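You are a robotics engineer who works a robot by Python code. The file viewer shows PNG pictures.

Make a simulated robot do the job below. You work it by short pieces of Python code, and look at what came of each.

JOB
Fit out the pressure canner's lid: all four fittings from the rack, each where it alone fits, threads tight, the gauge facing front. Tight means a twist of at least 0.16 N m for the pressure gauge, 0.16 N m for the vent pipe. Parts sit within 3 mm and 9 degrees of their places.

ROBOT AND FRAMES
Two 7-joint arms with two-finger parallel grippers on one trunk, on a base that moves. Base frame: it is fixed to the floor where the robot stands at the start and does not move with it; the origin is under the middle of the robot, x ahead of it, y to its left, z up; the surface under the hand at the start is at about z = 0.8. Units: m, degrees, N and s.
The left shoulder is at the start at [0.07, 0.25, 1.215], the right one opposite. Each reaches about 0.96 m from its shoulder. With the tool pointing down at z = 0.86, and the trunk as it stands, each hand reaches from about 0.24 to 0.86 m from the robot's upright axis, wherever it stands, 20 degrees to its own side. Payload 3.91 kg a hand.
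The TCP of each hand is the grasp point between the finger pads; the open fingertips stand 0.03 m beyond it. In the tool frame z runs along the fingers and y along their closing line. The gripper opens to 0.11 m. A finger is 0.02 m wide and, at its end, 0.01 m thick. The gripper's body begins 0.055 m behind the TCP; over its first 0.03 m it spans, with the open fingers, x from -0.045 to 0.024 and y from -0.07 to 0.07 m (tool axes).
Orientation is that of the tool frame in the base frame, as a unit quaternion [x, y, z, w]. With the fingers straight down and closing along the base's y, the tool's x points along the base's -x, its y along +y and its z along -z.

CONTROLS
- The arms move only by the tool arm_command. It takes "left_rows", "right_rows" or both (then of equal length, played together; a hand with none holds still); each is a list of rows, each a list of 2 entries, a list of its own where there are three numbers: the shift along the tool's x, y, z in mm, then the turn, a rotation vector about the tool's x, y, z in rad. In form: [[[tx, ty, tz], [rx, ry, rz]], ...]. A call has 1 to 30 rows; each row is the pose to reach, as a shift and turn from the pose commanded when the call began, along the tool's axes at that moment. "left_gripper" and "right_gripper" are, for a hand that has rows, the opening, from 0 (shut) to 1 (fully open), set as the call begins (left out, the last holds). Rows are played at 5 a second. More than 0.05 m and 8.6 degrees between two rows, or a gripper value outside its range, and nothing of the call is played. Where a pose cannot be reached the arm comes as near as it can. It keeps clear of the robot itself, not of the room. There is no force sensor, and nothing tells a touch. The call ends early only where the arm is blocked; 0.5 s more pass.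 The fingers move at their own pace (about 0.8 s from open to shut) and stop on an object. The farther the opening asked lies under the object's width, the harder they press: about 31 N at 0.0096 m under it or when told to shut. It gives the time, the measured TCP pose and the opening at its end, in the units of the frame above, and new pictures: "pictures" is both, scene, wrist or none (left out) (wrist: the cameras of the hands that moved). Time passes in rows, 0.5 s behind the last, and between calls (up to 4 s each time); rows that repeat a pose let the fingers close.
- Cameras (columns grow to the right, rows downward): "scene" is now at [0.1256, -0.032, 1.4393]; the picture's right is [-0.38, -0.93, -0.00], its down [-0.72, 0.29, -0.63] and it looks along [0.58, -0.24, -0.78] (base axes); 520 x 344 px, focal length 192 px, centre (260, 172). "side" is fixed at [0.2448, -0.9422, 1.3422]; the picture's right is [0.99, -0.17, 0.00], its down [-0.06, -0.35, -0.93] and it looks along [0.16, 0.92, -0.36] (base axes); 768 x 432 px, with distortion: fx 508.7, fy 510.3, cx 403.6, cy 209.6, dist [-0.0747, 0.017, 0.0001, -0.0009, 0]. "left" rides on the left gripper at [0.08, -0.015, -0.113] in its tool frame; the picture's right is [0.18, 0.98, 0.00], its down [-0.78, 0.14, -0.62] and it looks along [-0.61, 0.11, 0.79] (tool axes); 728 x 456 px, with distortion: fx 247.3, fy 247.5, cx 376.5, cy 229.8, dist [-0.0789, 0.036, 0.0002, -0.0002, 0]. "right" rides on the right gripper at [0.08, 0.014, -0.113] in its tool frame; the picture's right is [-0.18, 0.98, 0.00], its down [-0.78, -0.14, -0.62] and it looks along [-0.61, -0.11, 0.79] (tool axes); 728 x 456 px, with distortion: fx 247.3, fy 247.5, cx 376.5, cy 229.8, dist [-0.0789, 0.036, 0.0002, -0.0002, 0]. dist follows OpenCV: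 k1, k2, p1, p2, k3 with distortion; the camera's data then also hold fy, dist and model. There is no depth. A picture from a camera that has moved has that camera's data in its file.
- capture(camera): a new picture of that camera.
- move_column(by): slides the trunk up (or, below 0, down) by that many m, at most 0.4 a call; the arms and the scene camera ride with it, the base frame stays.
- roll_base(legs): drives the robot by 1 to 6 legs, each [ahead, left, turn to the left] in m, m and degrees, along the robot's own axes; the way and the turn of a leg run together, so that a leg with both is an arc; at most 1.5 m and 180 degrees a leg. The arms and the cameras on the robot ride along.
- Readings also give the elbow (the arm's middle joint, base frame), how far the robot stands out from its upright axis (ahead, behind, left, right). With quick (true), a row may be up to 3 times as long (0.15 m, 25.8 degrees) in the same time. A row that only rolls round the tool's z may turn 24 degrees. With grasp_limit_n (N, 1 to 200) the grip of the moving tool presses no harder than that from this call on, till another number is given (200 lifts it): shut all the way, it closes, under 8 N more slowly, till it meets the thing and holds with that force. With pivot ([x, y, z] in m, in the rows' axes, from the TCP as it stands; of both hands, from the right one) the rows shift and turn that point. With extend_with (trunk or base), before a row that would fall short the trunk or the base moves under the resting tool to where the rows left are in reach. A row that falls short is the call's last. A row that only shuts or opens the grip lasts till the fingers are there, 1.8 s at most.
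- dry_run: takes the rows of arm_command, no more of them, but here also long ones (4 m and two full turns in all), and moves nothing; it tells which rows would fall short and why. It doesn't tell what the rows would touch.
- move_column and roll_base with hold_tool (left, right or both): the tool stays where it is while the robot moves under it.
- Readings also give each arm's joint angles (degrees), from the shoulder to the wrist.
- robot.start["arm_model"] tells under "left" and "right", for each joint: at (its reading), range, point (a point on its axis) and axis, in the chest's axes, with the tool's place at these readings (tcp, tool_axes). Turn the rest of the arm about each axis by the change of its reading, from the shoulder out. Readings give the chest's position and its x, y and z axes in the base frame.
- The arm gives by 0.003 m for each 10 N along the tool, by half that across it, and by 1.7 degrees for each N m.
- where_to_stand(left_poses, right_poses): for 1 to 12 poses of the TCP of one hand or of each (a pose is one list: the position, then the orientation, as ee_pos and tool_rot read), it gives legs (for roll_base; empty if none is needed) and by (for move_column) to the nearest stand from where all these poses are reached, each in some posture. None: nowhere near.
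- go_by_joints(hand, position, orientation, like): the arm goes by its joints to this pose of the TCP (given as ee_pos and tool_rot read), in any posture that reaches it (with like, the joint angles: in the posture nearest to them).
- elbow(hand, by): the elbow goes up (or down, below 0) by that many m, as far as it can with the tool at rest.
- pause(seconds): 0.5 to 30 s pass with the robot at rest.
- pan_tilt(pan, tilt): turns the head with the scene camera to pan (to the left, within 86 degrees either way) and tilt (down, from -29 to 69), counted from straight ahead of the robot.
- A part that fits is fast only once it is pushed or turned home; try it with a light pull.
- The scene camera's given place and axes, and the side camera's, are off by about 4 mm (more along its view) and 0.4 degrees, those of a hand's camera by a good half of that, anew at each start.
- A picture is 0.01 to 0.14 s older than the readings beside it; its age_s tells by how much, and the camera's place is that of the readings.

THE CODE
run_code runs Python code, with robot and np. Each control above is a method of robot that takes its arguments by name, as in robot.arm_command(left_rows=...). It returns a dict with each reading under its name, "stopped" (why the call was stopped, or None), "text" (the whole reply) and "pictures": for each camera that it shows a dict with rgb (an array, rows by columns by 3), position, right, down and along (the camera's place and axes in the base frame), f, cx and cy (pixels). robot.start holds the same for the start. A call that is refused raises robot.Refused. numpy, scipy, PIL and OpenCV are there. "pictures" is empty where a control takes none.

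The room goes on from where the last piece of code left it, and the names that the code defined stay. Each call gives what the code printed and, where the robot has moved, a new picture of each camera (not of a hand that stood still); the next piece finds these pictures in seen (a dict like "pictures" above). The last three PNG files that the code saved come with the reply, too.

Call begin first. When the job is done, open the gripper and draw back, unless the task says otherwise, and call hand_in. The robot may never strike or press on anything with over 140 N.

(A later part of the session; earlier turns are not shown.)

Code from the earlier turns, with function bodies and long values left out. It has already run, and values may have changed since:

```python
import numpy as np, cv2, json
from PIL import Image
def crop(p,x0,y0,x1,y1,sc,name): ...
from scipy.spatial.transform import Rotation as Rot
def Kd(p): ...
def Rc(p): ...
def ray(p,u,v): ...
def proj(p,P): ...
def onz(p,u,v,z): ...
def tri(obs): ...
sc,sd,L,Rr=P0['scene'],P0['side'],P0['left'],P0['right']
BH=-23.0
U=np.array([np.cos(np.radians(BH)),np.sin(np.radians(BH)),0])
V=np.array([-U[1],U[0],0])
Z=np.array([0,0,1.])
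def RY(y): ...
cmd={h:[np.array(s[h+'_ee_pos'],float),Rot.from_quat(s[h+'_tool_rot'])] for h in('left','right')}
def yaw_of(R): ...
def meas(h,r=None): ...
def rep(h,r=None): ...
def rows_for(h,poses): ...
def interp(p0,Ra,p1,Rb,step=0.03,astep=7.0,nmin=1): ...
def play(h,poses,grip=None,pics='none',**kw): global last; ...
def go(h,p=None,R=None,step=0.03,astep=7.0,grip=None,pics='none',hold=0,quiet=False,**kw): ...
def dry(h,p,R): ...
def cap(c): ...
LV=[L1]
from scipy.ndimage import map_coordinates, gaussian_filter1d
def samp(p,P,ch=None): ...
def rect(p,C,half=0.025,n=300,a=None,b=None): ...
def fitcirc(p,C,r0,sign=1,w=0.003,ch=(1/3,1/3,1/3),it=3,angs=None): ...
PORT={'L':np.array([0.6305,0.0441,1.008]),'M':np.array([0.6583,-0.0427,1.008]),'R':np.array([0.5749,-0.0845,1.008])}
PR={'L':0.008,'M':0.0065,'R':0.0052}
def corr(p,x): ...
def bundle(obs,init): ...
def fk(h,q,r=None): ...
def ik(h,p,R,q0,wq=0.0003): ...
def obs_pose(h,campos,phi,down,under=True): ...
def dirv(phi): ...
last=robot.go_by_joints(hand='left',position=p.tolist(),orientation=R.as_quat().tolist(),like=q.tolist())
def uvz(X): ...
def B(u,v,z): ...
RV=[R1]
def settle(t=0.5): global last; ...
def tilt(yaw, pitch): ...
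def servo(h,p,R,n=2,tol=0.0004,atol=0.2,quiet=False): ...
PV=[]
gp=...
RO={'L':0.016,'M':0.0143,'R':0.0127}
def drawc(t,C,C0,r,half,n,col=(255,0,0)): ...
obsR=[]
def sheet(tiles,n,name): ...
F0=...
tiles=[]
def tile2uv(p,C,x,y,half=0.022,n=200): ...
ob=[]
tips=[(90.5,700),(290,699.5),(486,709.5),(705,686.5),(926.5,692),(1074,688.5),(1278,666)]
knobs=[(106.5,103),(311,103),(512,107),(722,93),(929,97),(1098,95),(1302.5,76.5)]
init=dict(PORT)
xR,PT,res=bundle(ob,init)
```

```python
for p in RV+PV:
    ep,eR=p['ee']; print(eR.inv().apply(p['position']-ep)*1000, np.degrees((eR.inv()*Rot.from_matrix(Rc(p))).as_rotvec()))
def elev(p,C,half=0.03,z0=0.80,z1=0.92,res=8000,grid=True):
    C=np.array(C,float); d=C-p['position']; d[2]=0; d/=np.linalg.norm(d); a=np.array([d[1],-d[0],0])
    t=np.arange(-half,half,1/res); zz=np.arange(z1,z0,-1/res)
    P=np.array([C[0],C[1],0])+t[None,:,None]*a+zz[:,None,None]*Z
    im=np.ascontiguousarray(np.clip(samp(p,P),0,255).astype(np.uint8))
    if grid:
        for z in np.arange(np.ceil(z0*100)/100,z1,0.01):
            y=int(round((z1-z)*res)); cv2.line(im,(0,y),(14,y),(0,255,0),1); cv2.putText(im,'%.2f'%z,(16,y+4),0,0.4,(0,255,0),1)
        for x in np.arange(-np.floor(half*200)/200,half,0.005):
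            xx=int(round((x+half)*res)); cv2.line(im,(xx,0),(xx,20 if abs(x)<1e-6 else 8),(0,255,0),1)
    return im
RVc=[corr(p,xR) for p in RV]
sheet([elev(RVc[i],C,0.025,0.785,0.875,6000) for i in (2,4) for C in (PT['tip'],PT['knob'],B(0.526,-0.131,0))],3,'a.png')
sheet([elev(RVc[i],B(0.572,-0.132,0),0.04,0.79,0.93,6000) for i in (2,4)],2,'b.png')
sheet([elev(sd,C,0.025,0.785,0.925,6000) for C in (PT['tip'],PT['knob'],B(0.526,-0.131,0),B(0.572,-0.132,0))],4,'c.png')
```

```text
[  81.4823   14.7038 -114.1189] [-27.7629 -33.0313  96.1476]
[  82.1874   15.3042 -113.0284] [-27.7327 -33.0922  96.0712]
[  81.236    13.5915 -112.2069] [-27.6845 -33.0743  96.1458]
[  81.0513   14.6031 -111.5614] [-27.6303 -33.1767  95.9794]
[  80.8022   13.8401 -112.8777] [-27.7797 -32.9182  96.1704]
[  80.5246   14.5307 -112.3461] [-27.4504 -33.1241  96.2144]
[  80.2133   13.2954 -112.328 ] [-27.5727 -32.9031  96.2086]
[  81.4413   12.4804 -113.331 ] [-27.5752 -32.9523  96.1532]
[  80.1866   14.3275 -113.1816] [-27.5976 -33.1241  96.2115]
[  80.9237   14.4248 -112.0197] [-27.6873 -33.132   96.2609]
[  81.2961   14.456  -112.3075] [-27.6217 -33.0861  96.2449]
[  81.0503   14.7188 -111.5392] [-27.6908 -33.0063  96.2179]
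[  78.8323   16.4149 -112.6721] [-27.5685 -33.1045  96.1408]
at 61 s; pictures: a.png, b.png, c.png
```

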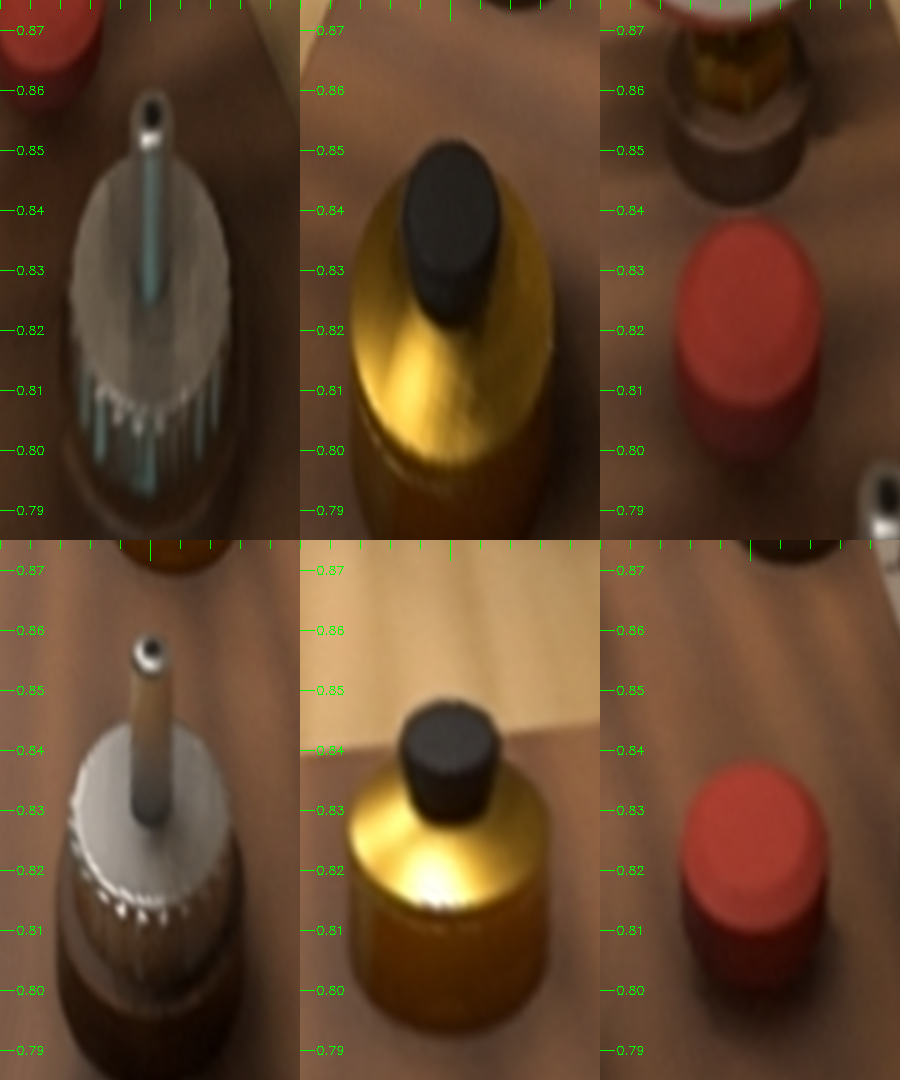

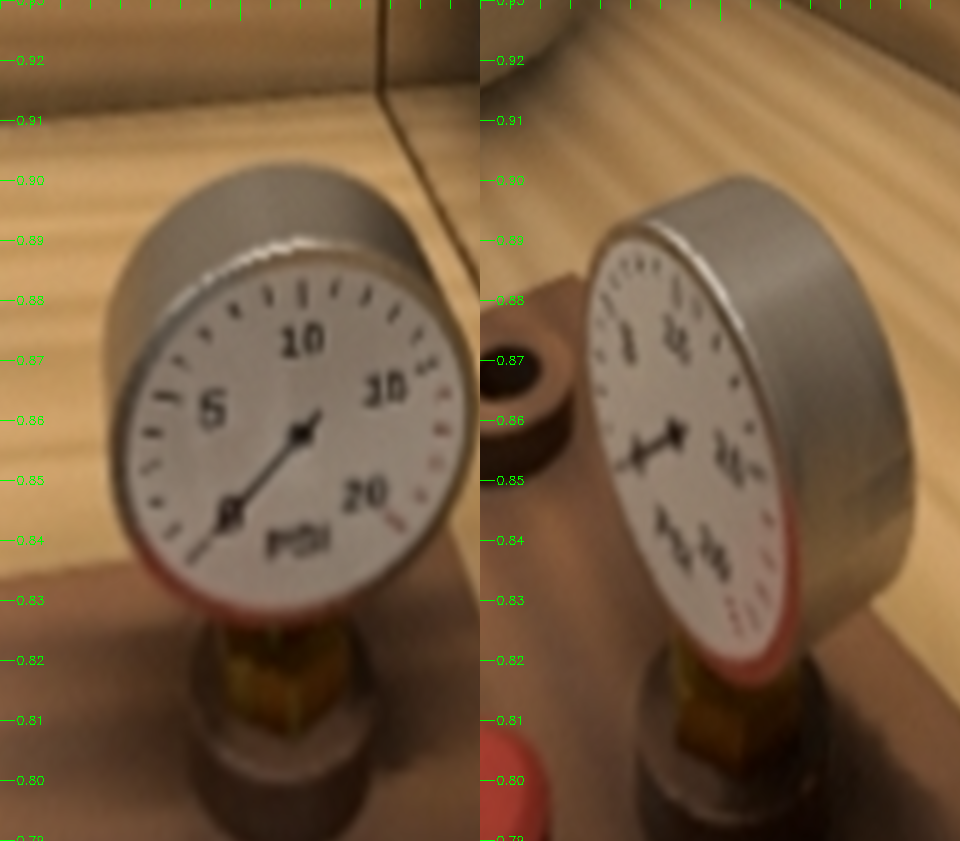

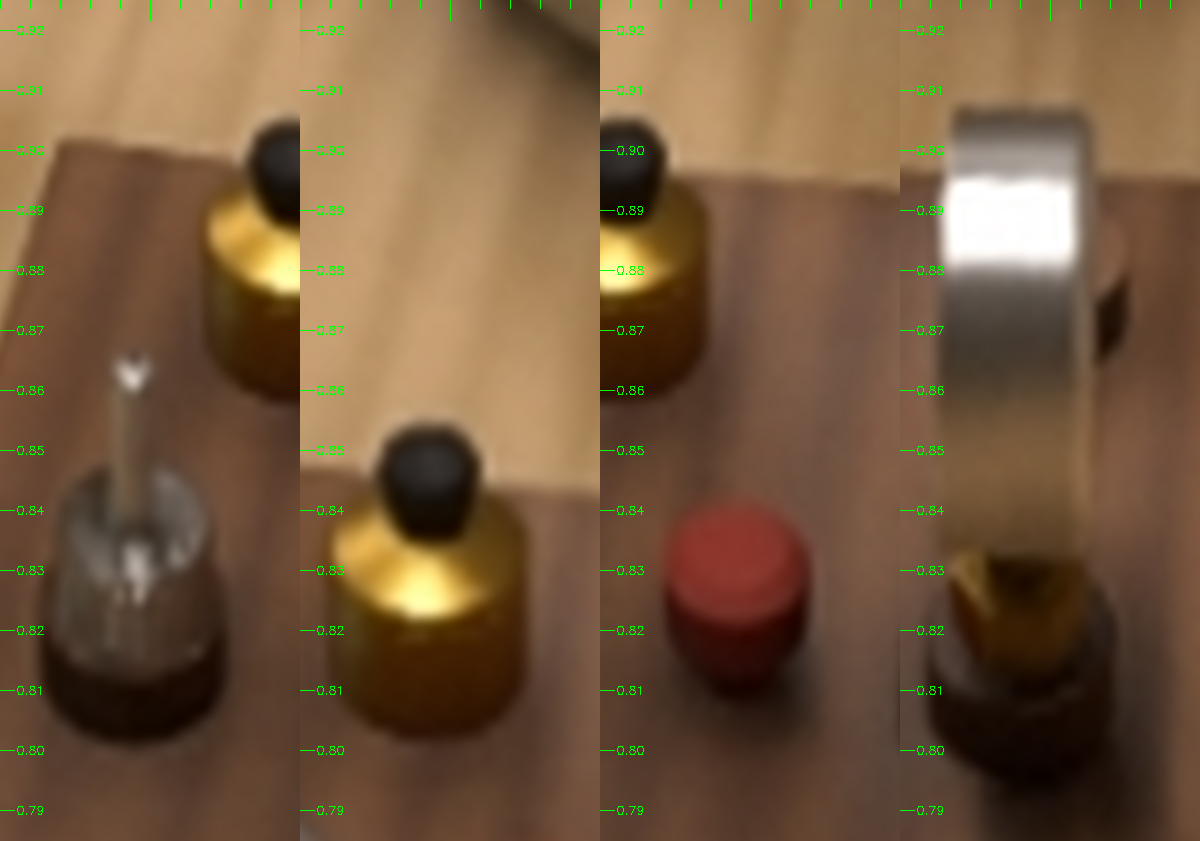

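```python
def mount(views):
    t=np.mean([p['ee'][1].inv().apply(p['position']-p['ee'][0]) for p in views],0)
    r=Rot.concatenate([p['ee'][1].inv()*Rot.from_matrix(Rc(p)) for p in views]).mean(); return t,r
MT={'right':mount(RV+PV),'left':mount(LV)}
def blend(p,h,w,wr=None):
    wr=w if wr is None else wr
    t,r=MT[h]; ep,eR=p['ee']; q=dict(p); q['position']=(1-w)*np.array(p['position'])+w*(ep+eR.apply(t))
    Ra=Rot.from_matrix(Rc(p)); Rb=eR*r; M=(Ra*Rot.from_rotvec((Ra.inv()*Rb).as_rotvec()*wr)).as_matrix()
    q['right'],q['down'],q['along']=M.T; return q
for w,wr in ((0,0),(1,0),(0.5,0),(0.5,0.5),(1,1)):
    print('w',w,wr); x_,P_,res=bundle([(blend(p,'right',w,wr),k,uv) for p,k,uv in ob],init)
```

```text
w 0 0
cam mm [-0.9185 -0.1488  0.9741] +- [0.4405 0.5781 0.8052] deg [-0.4709  0.2091  0.3071] rms px 0.6866176040655024
L [0.6341 0.0451 1.007 ] +- [0.3246 0.4089 0.4594]
M [ 0.6595 -0.0438  1.0067] +- [0.2692 0.183  0.5036]
R [ 0.5762 -0.0845  1.0067] +- [0.2654 0.317  0.4564]
tip [ 0.3889 -0.314   0.8562] +- [0.2143 0.1731 0.3476]
knob [ 0.4352 -0.2481  0.8419] +- [0.2258 0.2912 0.4276]
socket [ 0.5053 -0.2716  0.8202] +- [0.3886 0.2886 0.6227]
w 1 0
cam mm [0.5646 0.5395 3.287 ] +- [0.4333 0.5672 0.7936] deg [-0.1842  0.1335 -0.2442] rms px 0.7364003809019359
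L [0.6342 0.0451 1.0071] +- [0.3198 0.4034 0.4551]
M [ 0.6599 -0.0432  1.0074] +- [0.2661 0.1801 0.5005]
R [ 0.5778 -0.0838  1.0074] +- [0.2609 0.3146 0.4538]
tip [ 0.3898 -0.3143  0.857 ] +- [0.2107 0.171  0.3436]
knob [ 0.4351 -0.2489  0.8424] +- [0.2236 0.2873 0.4243]
socket [ 0.5049 -0.2717  0.8201] +- [0.3845 0.2865 0.6239]
w 0.5 0
cam mm [-0.238   0.1191  2.4045] +- [0.4358 0.5715 0.7979] deg [-0.3253  0.1846  0.0386] rms px 0.5639277853785065
L [0.6341 0.045  1.0071] +- [0.3216 0.4054 0.4565]
M [ 0.6596 -0.0435  1.0071] +- [0.2672 0.1812 0.5013]
R [ 0.5771 -0.0841  1.0071] +- [0.2626 0.3152 0.4543]
tip [ 0.3894 -0.3142  0.8567] +- [0.2122 0.1718 0.345 ]
knob [ 0.4351 -0.2486  0.8422] +- [0.2244 0.2888 0.4253]
socket [ 0.505  -0.2717  0.8202] +- [0.386  0.2871 0.6224]
w 0.5 0.5
cam mm [-0.194   0.6145  1.0645] +- [0.4411 0.5775 0.8036] deg [-0.3012  0.1447  0.0881] rms px 0.5074329400355606
L [0.6343 0.0457 1.0067] +- [0.3244 0.4086 0.4614]
M [ 0.66   -0.0436  1.0067] +- [0.2693 0.1829 0.5063]
R [ 0.5767 -0.0845  1.0068] +- [0.2648 0.3177 0.4588]
tip [ 0.389  -0.3141  0.8564] +- [0.2137 0.173  0.3483]
knob [ 0.4352 -0.2482  0.8417] +- [0.2259 0.2909 0.429 ]
socket [ 0.5055 -0.2715  0.8196] +- [0.3887 0.2892 0.6278]
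w 1 1
cam mm [0.6254 1.5033 0.6943] +- [0.4435 0.5788 0.8046] deg [-0.1377  0.0611 -0.1398] rms px 0.6175294696698591
L [0.6346 0.0465 1.0063] +- [0.3252 0.4094 0.4647]
M [ 0.6606 -0.0434  1.0066] +- [0.2703 0.1833 0.5103]
R [ 0.577  -0.0847  1.0068] +- [0.2651 0.3195 0.4625]
tip [ 0.389  -0.3143  0.8565] +- [0.2137 0.1734 0.3499]
knob [ 0.4352 -0.2481  0.8415] +- [0.2267 0.2915 0.4314]
socket [ 0.5059 -0.2713  0.8188] +- [0.3897 0.2907 0.6346]
at 61 s; pictures: none, as the robot has not moved
```

```python
xR,PT,res=bundle([(blend(p,'right',0.6),k,uv) for p,k,uv in ob],init)
def cR(p): return corr(blend(p,'right',0.6),xR)
RVc=[cR(p) for p in RV]; PVc=[cR(p) for p in PV]
def farfit(views,C,r,ch,sign,w=0.003,span=100,show=None):
    o=[];tiles=[]
    for p in views:
        d=C-p['position']; a0=np.degrees(np.arctan2(d[1],d[0]))
        C1,r1,e=fitcirc(p,C,r,sign=sign,w=w,ch=ch,angs=np.arange(a0-span,a0+span,4)); print(uvz(C1),'d %.2f e %.2f'%(r1*2000,e*1000))
        o.append((p,*proj(p,C1))); t=rect(p,C1,0.022,200); drawc(t,C1,C1,r1,0.022,200,(0,255,0)); tiles.append(t)
    X,e=tri(o); print('->',X,uvz(X),e); return X,tiles
PLUG,t1=farfit(RVc,B(0.526,-0.131,0.8245),0.012,(1,-2,0),-1)
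COL,t2=farfit([RVc[i] for i in (0,1,2,3,4,5,6)],np.r_[PT['tip'][:2],0.830],0.013,(-0.5,0,1.5),-1,w=0.002)
sheet(t1+t2,7,'a.png')
sheet([rect(p,B(0.572,-0.132,0.88),0.05,400) for p in RVc],4,'b.png')
```

```text
cam mm [-0.0374  0.7825  1.0265] +- [0.4414 0.5776 0.8036] deg [-0.268   0.1294  0.0432] rms px 0.5054019781273401
L [0.6344 0.0458 1.0066] +- [0.3245 0.4086 0.462 ]
M [ 0.6601 -0.0436  1.0067] +- [0.2695 0.1829 0.507 ]
R [ 0.5768 -0.0845  1.0068] +- [0.2648 0.318  0.4594]
tip [ 0.389  -0.3142  0.8564] +- [0.2136 0.173  0.3485]
knob [ 0.4352 -0.2482  0.8417] +- [0.226  0.2909 0.4294]
socket [ 0.5056 -0.2715  0.8195] +- [0.3888 0.2894 0.6291]
[ 0.5252 -0.1312  0.8245] d 26.51 e 0.35
[ 0.5256 -0.1312  0.8245] d 26.71 e 0.49
[ 0.5263 -0.1304  0.8245] d 24.41 e 0.10
[ 0.5272 -0.1304  0.8245] d 24.32 e 0.16
[ 0.5268 -0.1311  0.8245] d 24.51 e 0.10
[ 0.526  -0.1304  0.8245] d 25.33 e 0.23
[ 0.5264 -0.1307  0.8245] d 21.90 e 0.22
-> [ 0.4334 -0.326   0.8241] [ 0.5263 -0.1308  0.8241] [[0.5, 0.8], [0.6, 0.5], [-0.5, -0.2], [0.4, -1.0], [0.6, -0.4], [0.3, 0.3], [-0.0, -0.0]]
[ 0.4805 -0.1371  0.83  ] d 25.16 e 0.05
[ 0.4812 -0.138   0.83  ] d 24.94 e 0.05
[ 0.4811 -0.1368  0.83  ] d 26.14 e 0.05
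[ 0.4812 -0.1366  0.83  ] d 25.08 e 0.10
[ 0.4806 -0.1367  0.83  ] d 25.94 e 0.10
[ 0.48   -0.1373  0.83  ] d 24.84 e 0.08
[ 0.4814 -0.1365  0.83  ] d 25.61 e 0.15
-> [ 0.389  -0.314   0.8304] [ 0.4808 -0.137   0.8304] [[0.1, 0.4], [0.9, -0.6], [-0.3, 0.0], [0.1, -0.6], [-0.3, 0.2], [0.7, -0.2], [0.2, 0.8]]
at 61 s; pictures: a.png, b.png
```

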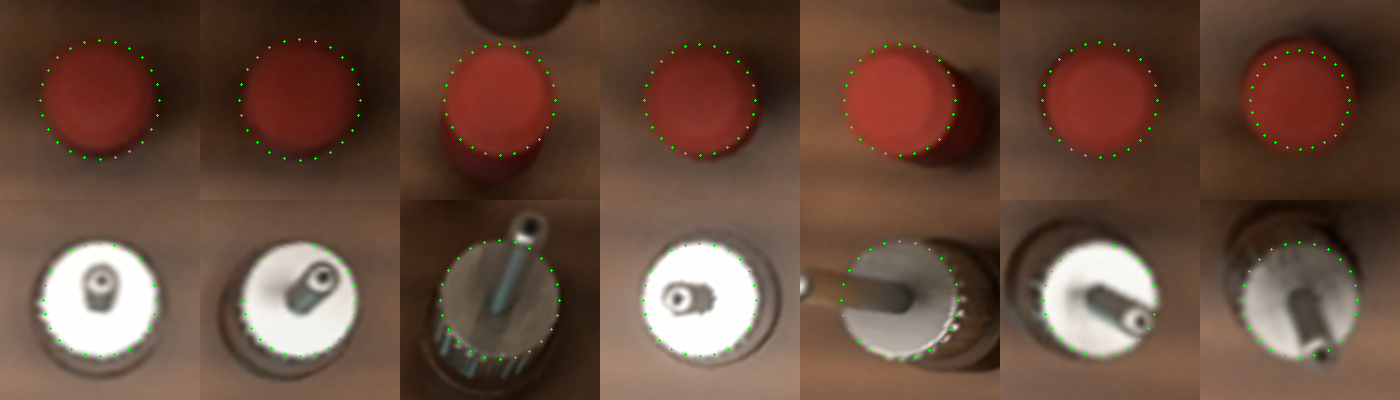

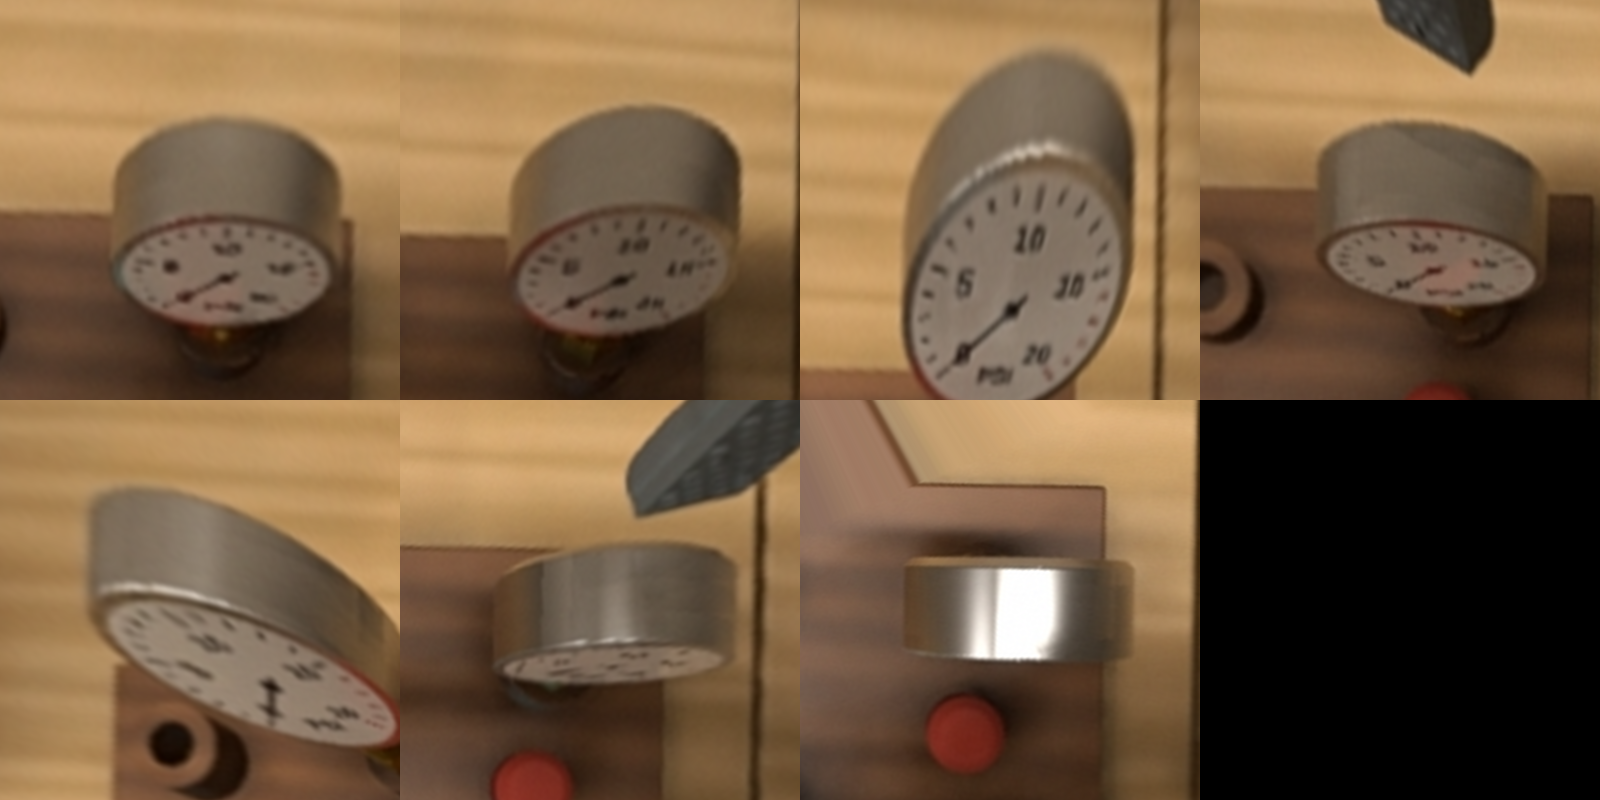

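```python
def rebase(h,dp=(0,0,0),dr=(0,0,0)):
    cmd[h]=[cmd[h][0]+np.array(dp)/1000,Rot.from_rotvec(np.radians(dr))*cmd[h][1]]
rebase('right',(-0.3,0.2,0.0),(-0.32,0.01,0.06))
go('right',B(0.55,0.10,1.13),-195,quiet=True)
go('right',B(0.526,-0.131,1.08),-203,grip=0.42,quiet=True)
go('right',np.r_[PLUG[:2],0.93],-203,hold=2); settle(); rep('right'); G1=cap('right')
go('right',np.r_[PLUG[:2],0.875],-203,step=0.015,hold=2); settle(); rep('right'); G2=cap('right')
def mark(p,Xs,box,sc_,name=None):
    x0,y0,x1,y1=box; im=cv2.resize(np.ascontiguousarray(p['rgb'][y0:y1,x0:x1]),None,fx=sc_,fy=sc_,interpolation=cv2.INTER_CUBIC)
    for X in Xs:
        u,v=proj(p,X); cv2.drawMarker(im,(int(round((u-x0+.5)*sc_-.5)),int(round((v-y0+.5)*sc_-.5))),(0,255,0),cv2.MARKER_CROSS,9,1)
    if name: Image.fromarray(im).save(name)
    return im
def tips(p,w):
    ep,eR=p['ee']; return [ep+eR.apply([x,y*w/2,0.03]) for x in(-0.01,0,0.01) for y in(-1,1)]
mark(cR(G2),[PLUG]+tips(G2,last['right_gripper_width']),(280,90,480,270),5,'a.png')
```

```text
right t 66.9 pos [ 0.4338 -0.3259  0.9286] yaw 156.82 err mm [ 0.4  0.1 -1.4] rot [ 0.09 -0.14 -0.18] w 0.0456 J [82.4, 70.9, -99.1, 127.1, -102.2, 78.3, 80.8] stop None
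right t 67.4 pos [ 0.4338 -0.3259  0.9285] yaw 156.82 err mm [ 0.4  0.1 -1.5] rot [ 0.09 -0.14 -0.18] w 0.0456 J [82.4, 70.9, -99.1, 127.1, -102.2, 78.3, 80.8] stop None
right t 68.7 pos [ 0.4343 -0.3267  0.8736] yaw 156.82 err mm [ 0.9 -0.7 -1.4] rot [ 0.09 -0.14 -0.18] w 0.0456 J [76.4, 68.9, -101.3, 123.9, -108.2, 72.9, 81.4] stop None
right t 69.2 pos [ 0.4344 -0.3267  0.8738] yaw 156.82 err mm [ 1.  -0.7 -1.2] rot [ 0.09 -0.14 -0.18] w 0.0456 J [76.5, 68.9, -101.3, 124.0, -108.2, 72.9, 81.4] stop None
at 69 s; pictures: scene, right, side, a.png
```

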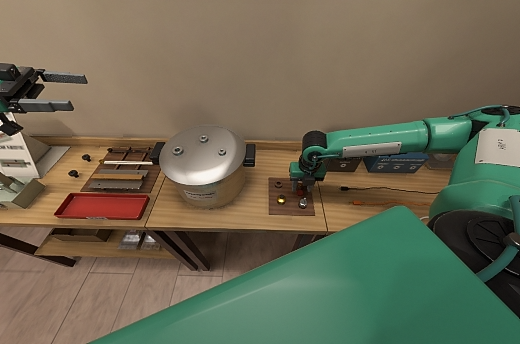

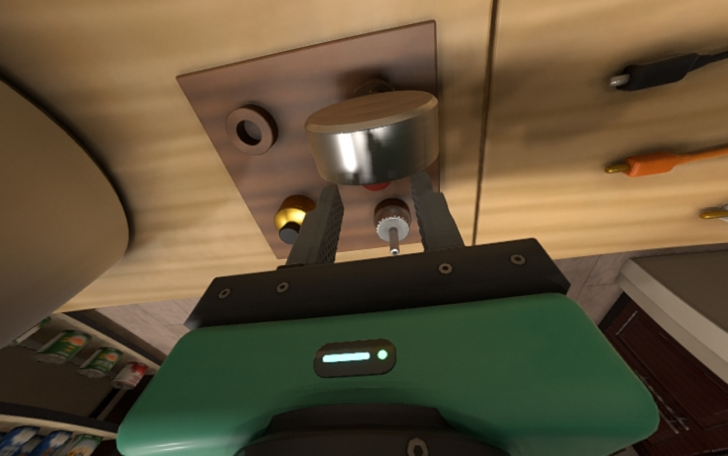

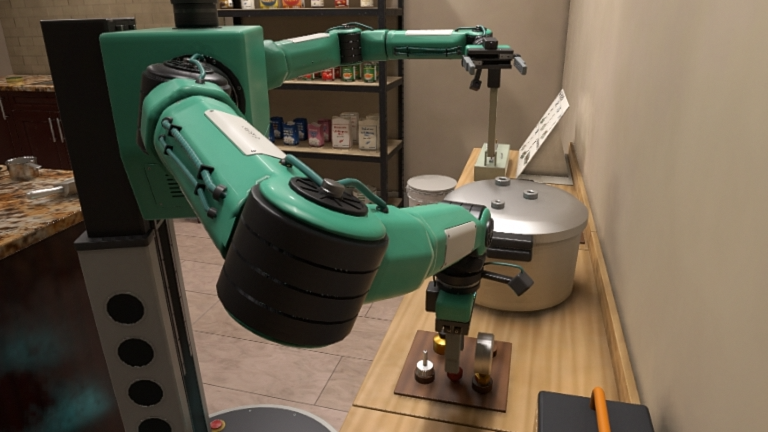

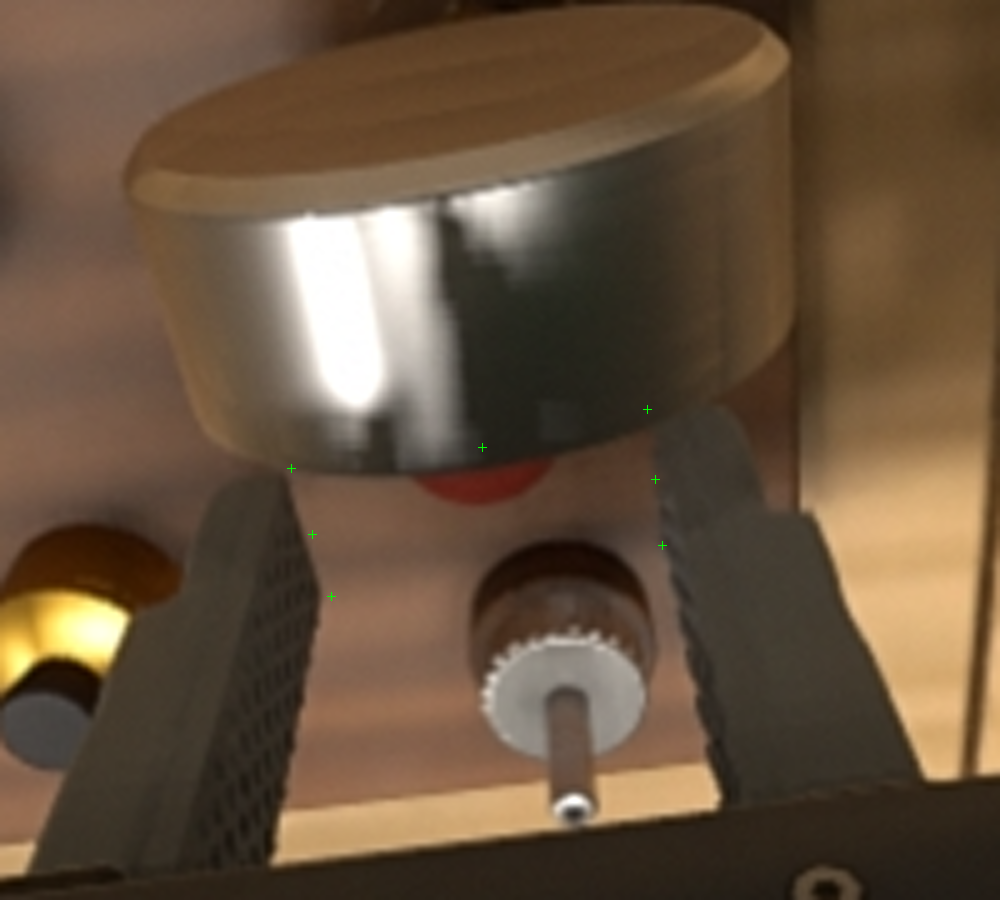

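```python
go('right',np.r_[PLUG[:2]+[-0.0005,0.0003],0.848],-203,step=0.008,hold=2)
go('right',grip=0.0,hold=8,grasp_limit_n=12)
go('right',grip=0.0,hold=3,grasp_limit_n=25)
G3=cap('right'); S3=cap('side')
go('right',cmd['right'][0]+[0,0,0.02],step=0.008,quiet=True)
go('right',cmd['right'][0]+[0,0,0.08],step=0.02)
crop(S3,400,300,520,410,7,'a.png')
```

```text
right t 70.5 pos [ 0.433  -0.3255  0.8459] yaw 156.93 err mm [ 0.1  0.2 -2.1] rot [ 0.09 -0.14 -0.07] w 0.0456 J [73.5, 67.5, -102.2, 121.9, -111.0, 70.2, 81.9] stop None
right t 73.7 pos [ 0.433  -0.3257  0.8471] yaw 156.93 err mm [ 0.1  0.  -0.9] rot [ 0.27  0.18 -0.07] w 0.0239 J [73.5, 67.5, -102.1, 121.7, -110.5, 70.5, 81.6] stop None
right t 74.6 pos [ 0.4329 -0.3254  0.8467] yaw 156.93 err mm [ 0.   0.3 -1.3] rot [-0.05 -0.22 -0.07] w 0.0235 J [73.4, 67.4, -102.1, 122.0, -111.2, 70.4, 82.1] stop None
right t 76.9 pos [ 0.4331 -0.3258  0.9471] yaw 156.93 err mm [ 0.2 -0.1 -0.9] rot [-0.05 -0.22 -0.07] w 0.0235 J [82.7, 71.3, -96.5, 127.8, -100.4, 80.7, 80.6] stop None
at 77 s; pictures: scene, right, side, a.png
```

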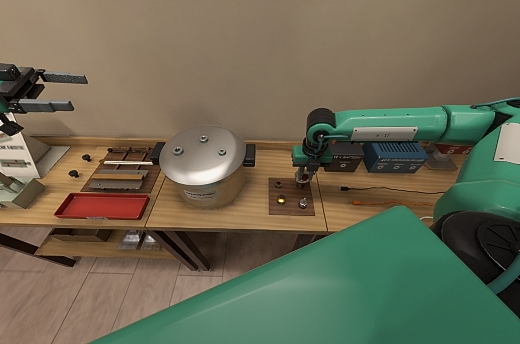

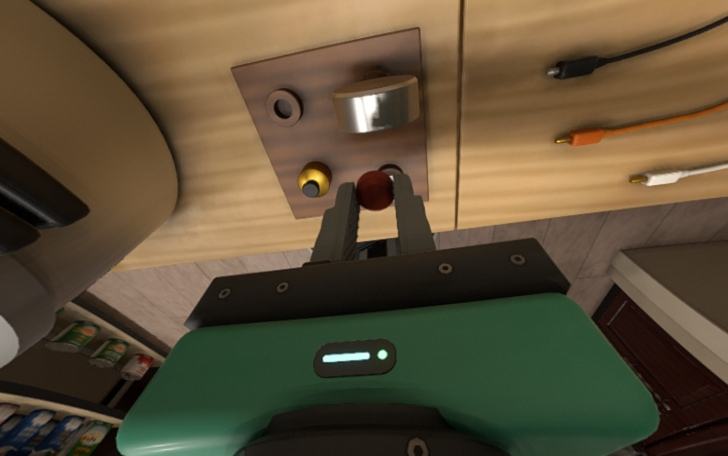

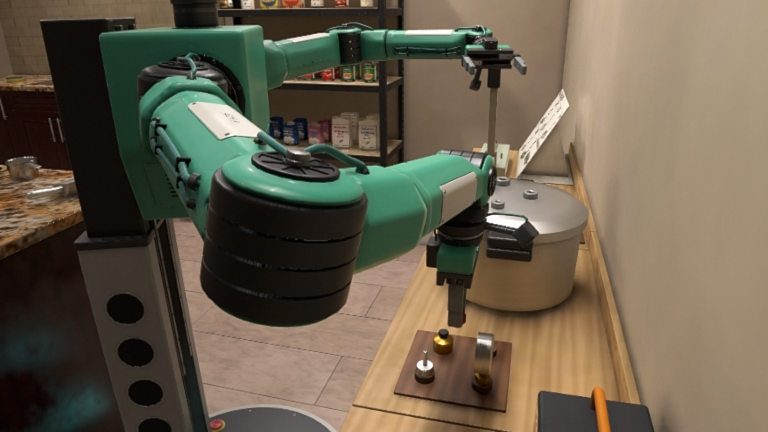

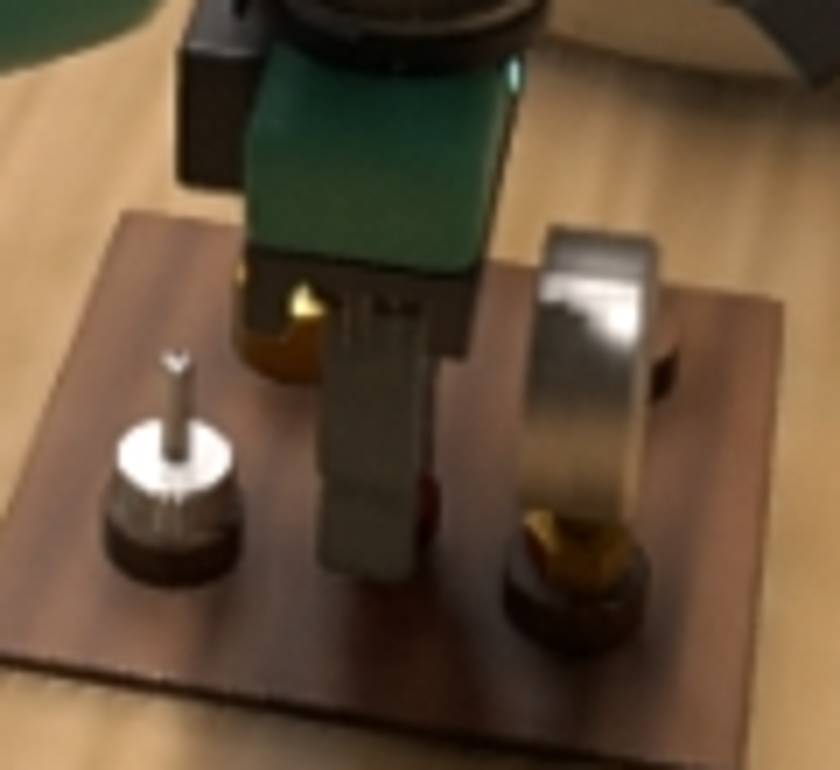

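```python
go('right',np.r_[PLUG[:2],1.12],-170,quiet=True)
go('right',np.r_[PT['M'][:2],1.12],-130,quiet=True)
go('right',np.r_[PT['M'][:2],1.065],-130,step=0.015)
def look(P,phi,dist=0.27,zc=1.04,down=15,**kw):
    p,R=obs_pose('left',np.r_[(np.array(P)-dist*dirv(phi))[:2],zc],phi,down)
    go('left',p,R,step=0.025,astep=6,hold=2,**kw); settle()
look(PT['M'],-105,0.30,1.10)
look(PT['M'],-105,0.28,1.045)
A1=cap('left')
def cL(p): return corr(blend(p,'left',0.6),xL0)
xL0=np.zeros(6)
Image.fromarray(elev(A1,PT['M'],0.08,0.98,1.08,7000)).save('a.png')
```

```text
right t 83.8 pos [ 0.6605 -0.0455  1.0639] yaw -130.10 err mm [ 0.4 -1.9 -1.1] rot [ 0.15 -0.06 -0.1 ] w 0.0235 J [91.2, 18.5, -87.8, 79.0, -89.5, 92.4, 10.8] stop None
left t 85.8 pos [0.7181 0.118  1.1481] yaw -104.99 err mm [-0.5  1.1  0.1] rot [-0.27  0.03  0.04] w 0.1102 J [89.5, 31.7, -94.4, 58.5, -12.3, 77.4, 88.7] stop None
left t 87.4 pos [0.7125 0.0974 1.092 ] yaw -104.99 err mm [-0.9 -0.2 -1. ] rot [-0.4   0.05  0.06] w 0.1102 J [84.9, 30.3, -94.5, 59.1, -13.3, 74.3, 85.1] stop None
at 88 s; pictures: scene, right, left, side, a.png
```

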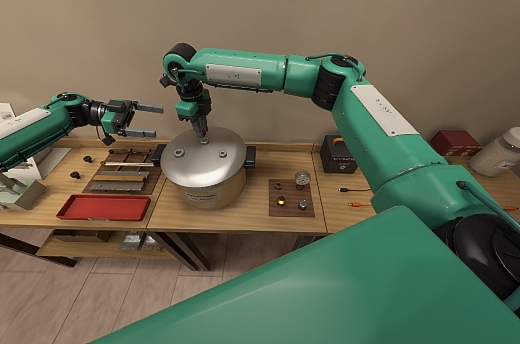

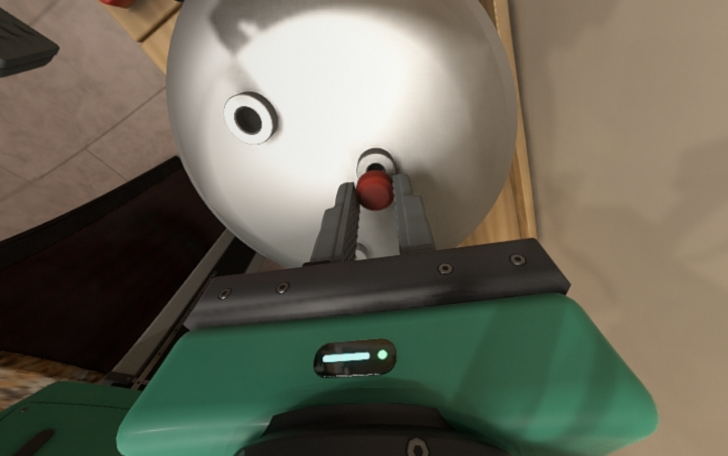

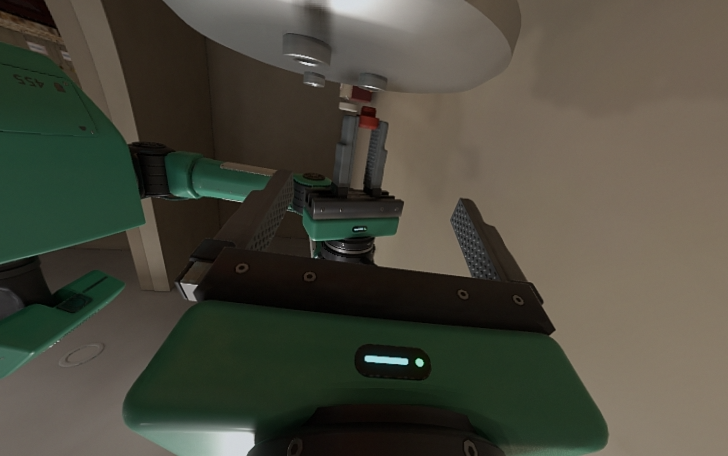

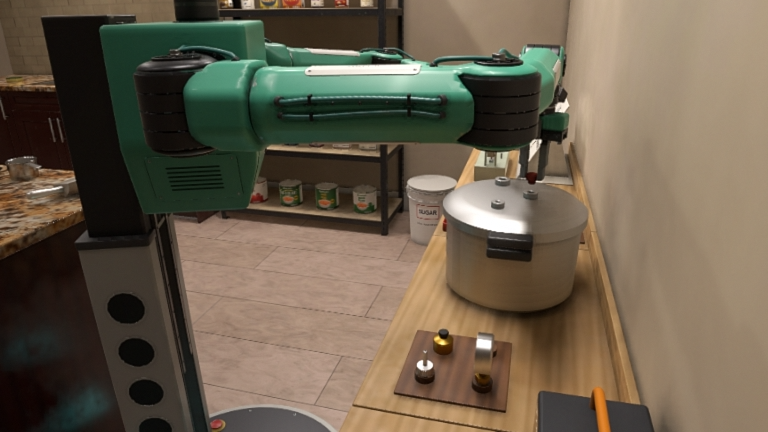

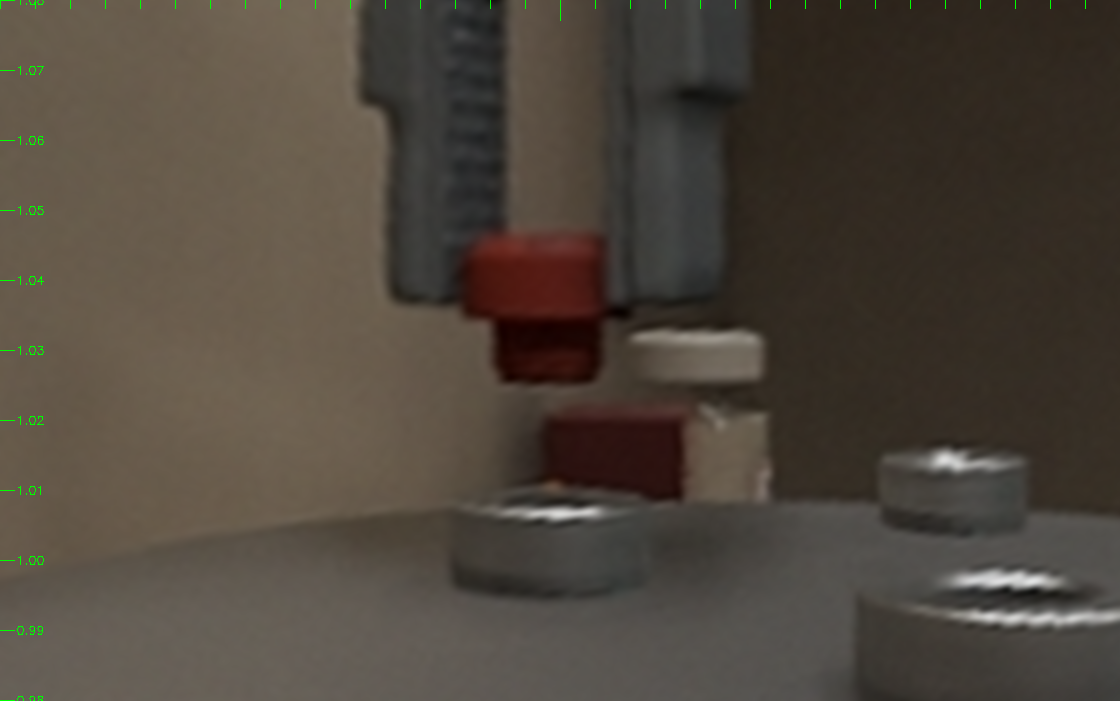

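```python
def edges(p,C,z0,z1,r,w=0.003,c0=0.0,sig=0.0004):
    C=np.array(C,float); d=C-p['position']; d[2]=0; d/=np.linalg.norm(d); a=np.array([d[1],-d[0],0])
    t=np.arange(-r-w-0.004,r+w+0.004,0.00005)+c0; zz=np.linspace(z0,z1,12)
    g=samp(p,np.array([C[0],C[1],0])+t[None,:,None]*a+zz[:,None,None]*Z).mean(0)
    dg=np.linalg.norm(gaussian_filter1d(g,sig/0.00005,axis=0,order=1),axis=1)
    e=[]
    for sg in(-1,1):
        m=np.abs(t-c0-sg*r)<w; e.append(t[m][dg[m].argmax()])
    return (e[0]+e[1])/2,e[1]-e[0],a,e
def showedges(p,C,bands,half=0.03,z0=0.985,z1=1.06,res=9000,gain=1.5):
    q=dict(p); q['rgb']=np.clip(p['rgb'].astype(float)*gain,0,255).astype(np.uint8)
    im=elev(q,C,half,z0,z1,res); out=[]
    for b in bands:
        c,wd,a,e=edges(p,C,*b); out.append(c); print('  band %.3f-%.3f centre %.2f width %.2f'%(b[0],b[1],c*1000,wd*1000))
        for x in e: cv2.line(im,(int((x+half)*res),int((z1-b[0])*res)),(int((x+half)*res),int((z1-b[1])*res)),(255,255,0),1)
    return im,out,a
look(PT['L'],-110,0.27,1.045)
go('right',np.r_[PT['L'][:2]+[0,0.001],1.056],-110,step=0.02,hold=2); settle()
A2=cap('left'); A2r=cap('right')
im1,o1,a1=showedges(A2,PT['L'],[(0.998,1.004,0.016),(1.019,1.023,0.0077)])
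look(PT['L'],-80,0.28,1.06,quiet=True); look(PT['L'],-50,0.27,1.045)
A3=cap('left')
im2,o2,a2=showedges(A3,PT['L'],[(0.998,1.004,0.016),(1.019,1.023,0.0077)])
sheet([im1,im2],2,'a.png')
print(a1,a2)
crop(A2r,325,130,425,230,8,'b.png')
```

```text
left t 89.9 pos [0.6973 0.1736 1.0936] yaw -109.93 err mm [0.9 1.2 0.6] rot [-0.09  0.16 -0.02] w 0.1102 J [85.3, 35.0, -95.3, 57.0, -13.5, 85.6, 81.8] stop None
right t 92.1 pos [0.6352 0.0465 1.0547] yaw -110.11 err mm [ 0.8 -0.3 -1.3] rot [ 0.03  0.16 -0.11] w 0.0235 J [90.5, 8.4, -88.2, 75.7, -90.1, 91.8, -2.5] stop None
  band 0.998-1.004 centre 0.30 width 32.50
  band 1.019-1.023 centre 0.45 width 15.40
left t 96.2 pos [0.5564 0.1642 1.093 ] yaw -49.77 err mm [ 0.6  1.4 -0. ] rot [-0.04  0.07  0.17] w 0.1102 J [102.3, 64.9, -120.1, 127.6, -20.0, -12.5, 105.8] stop None
  band 0.998-1.004 centre -2.52 width 32.35
  band 1.019-1.023 centre -2.95 width 15.40
[-0.9395  0.3425  0.    ] [-0.7695 -0.6386  0.    ]
at 97 s; pictures: scene, right, left, side, a.png, b.png
```

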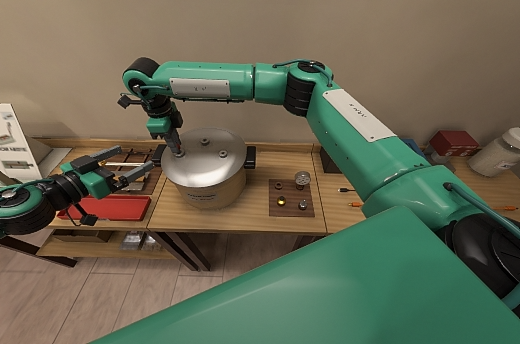

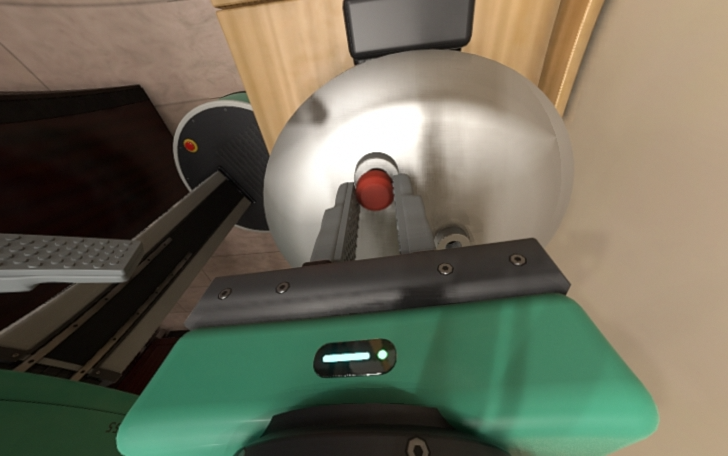

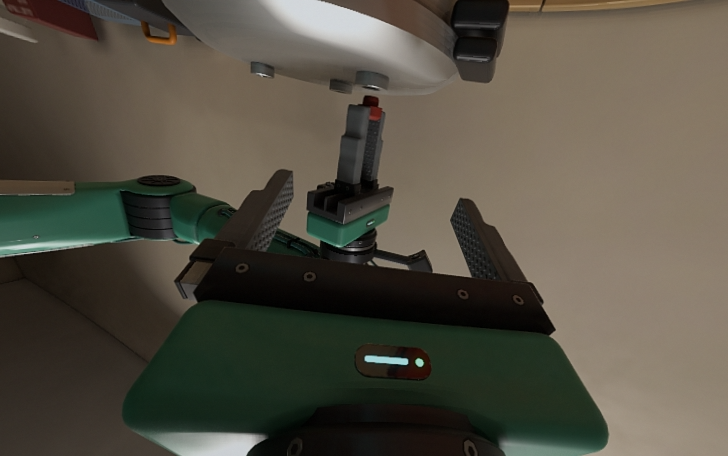

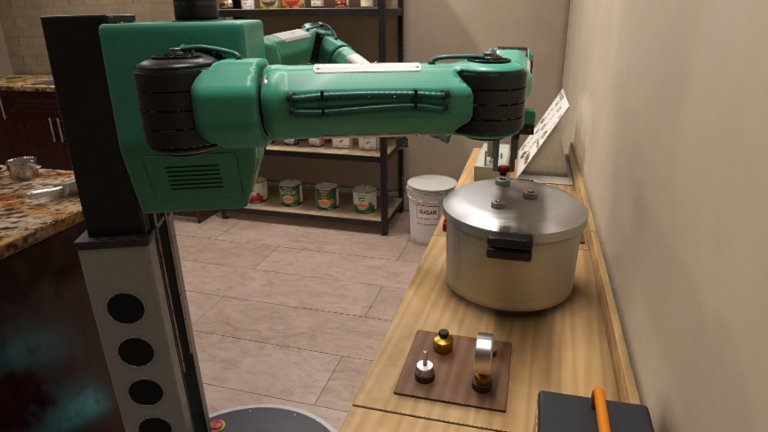

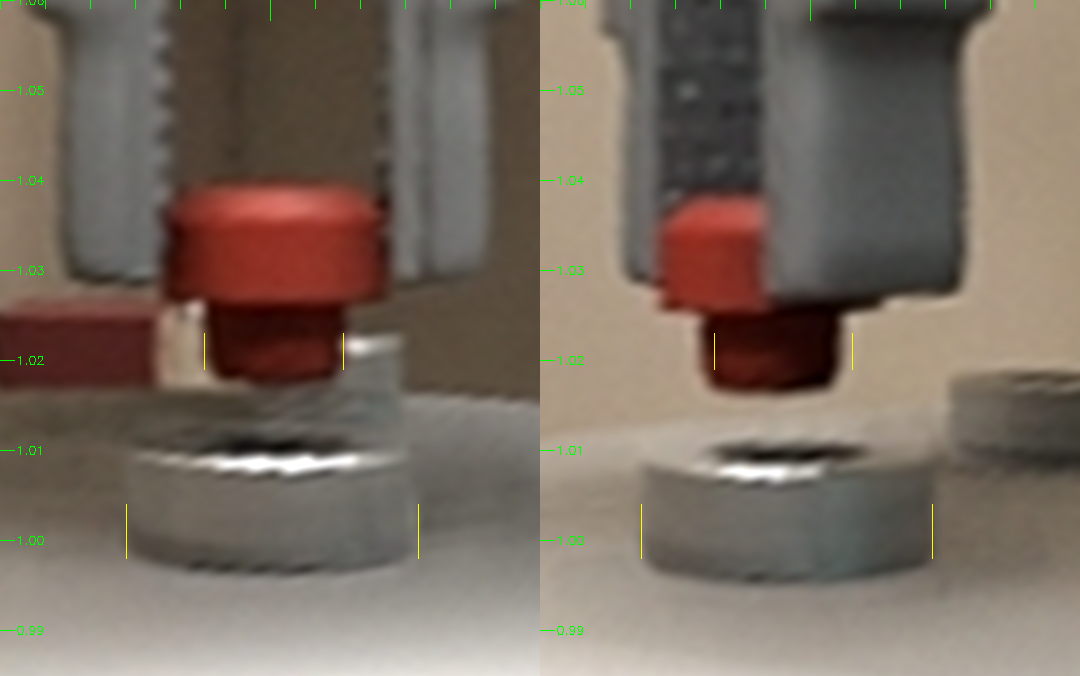

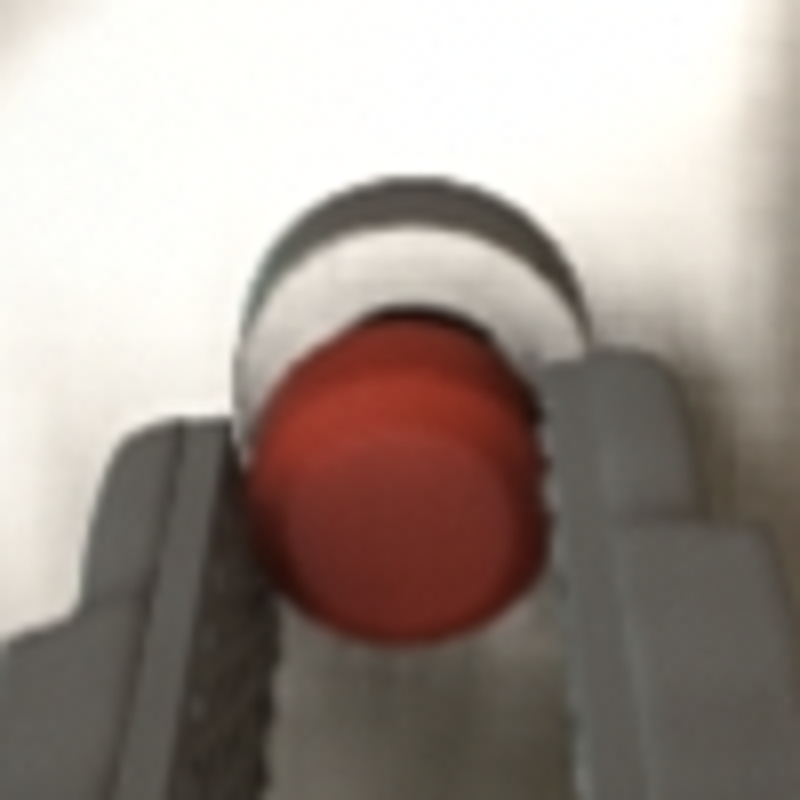

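```python
def rel(p,port,rp,zs,rs,zp=(0.999,1.004),**kw):
    c,wd,a,e=edges(p,port,zp[0],zp[1],rp,0.005); c,wd,a,e=edges(p,port,zp[0],zp[1],rp,0.0015,c)
    c2,w2,_,_=edges(p,port,zs[0],zs[1],rs,min(0.004,rs*0.8),c)
    im,o,a=showedges(p,port,[(zp[0],zp[1],rp,0.0015,c),(zs[0],zs[1],rs,0.0015,c2)],**kw)
    print('  offset along',a[:2],'%.2f mm'%((o[1]-o[0])*1000)); return im,o[1]-o[0],a
go('right',cmd['right'][0]+[-0.0006,-0.0021,-0.004],step=0.003,hold=2); settle()
A3=cap('left'); im2,d2,a2=rel(A3,PT['L'],0.0162,(1.015,1.019),0.0077)
look(PT['L'],-80,0.28,1.06,quiet=True); look(PT['L'],-110,0.27,1.045); rep('right')
A2=cap('left'); im1,d1,a1=rel(A2,PT['L'],0.0162,(1.015,1.019),0.0077)
print(np.linalg.solve(np.array([a1[:2],a2[:2]]),[d1,d2])*1000)
sheet([im1,im2],2,'a.png')
```

```text
right t 97.6 pos [0.6346 0.0436 1.0507] yaw -110.20 err mm [ 0.8 -1.1 -1.3] rot [ 0.03  0.16 -0.2 ] w 0.0235 J [90.1, 8.7, -88.4, 76.0, -90.2, 91.5, -2.6] stop None
  band 0.999-1.004 centre -2.45 width 32.40
  band 1.015-1.019 centre -2.50 width 15.40
  offset along [-0.7693 -0.6388] -0.05 mm
left t 102.2 pos [0.6966 0.1731 1.0922] yaw -110.10 err mm [ 0.2  0.7 -0.8] rot [ 0.19  0.07 -0.2 ] w 0.1102 J [83.7, 35.1, -91.7, 57.1, -16.4, 86.1, 83.4] stop None
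right t 102.7 pos [0.635  0.0458 1.0501] yaw -110.11 err mm [ 1.2  1.1 -1.9] rot [ 0.12  0.23 -0.11] w 0.0235 J [90.2, 8.7, -88.4, 76.1, -90.2, 91.5, -2.4] stop None
  band 0.999-1.004 centre 0.13 width 31.10
  band 1.015-1.019 centre -0.40 width 15.50
  offset along [-0.9389  0.3442] -0.53 mm
[ 0.4078 -0.4129]
at 103 s; pictures: scene, right, left, side, a.png
```

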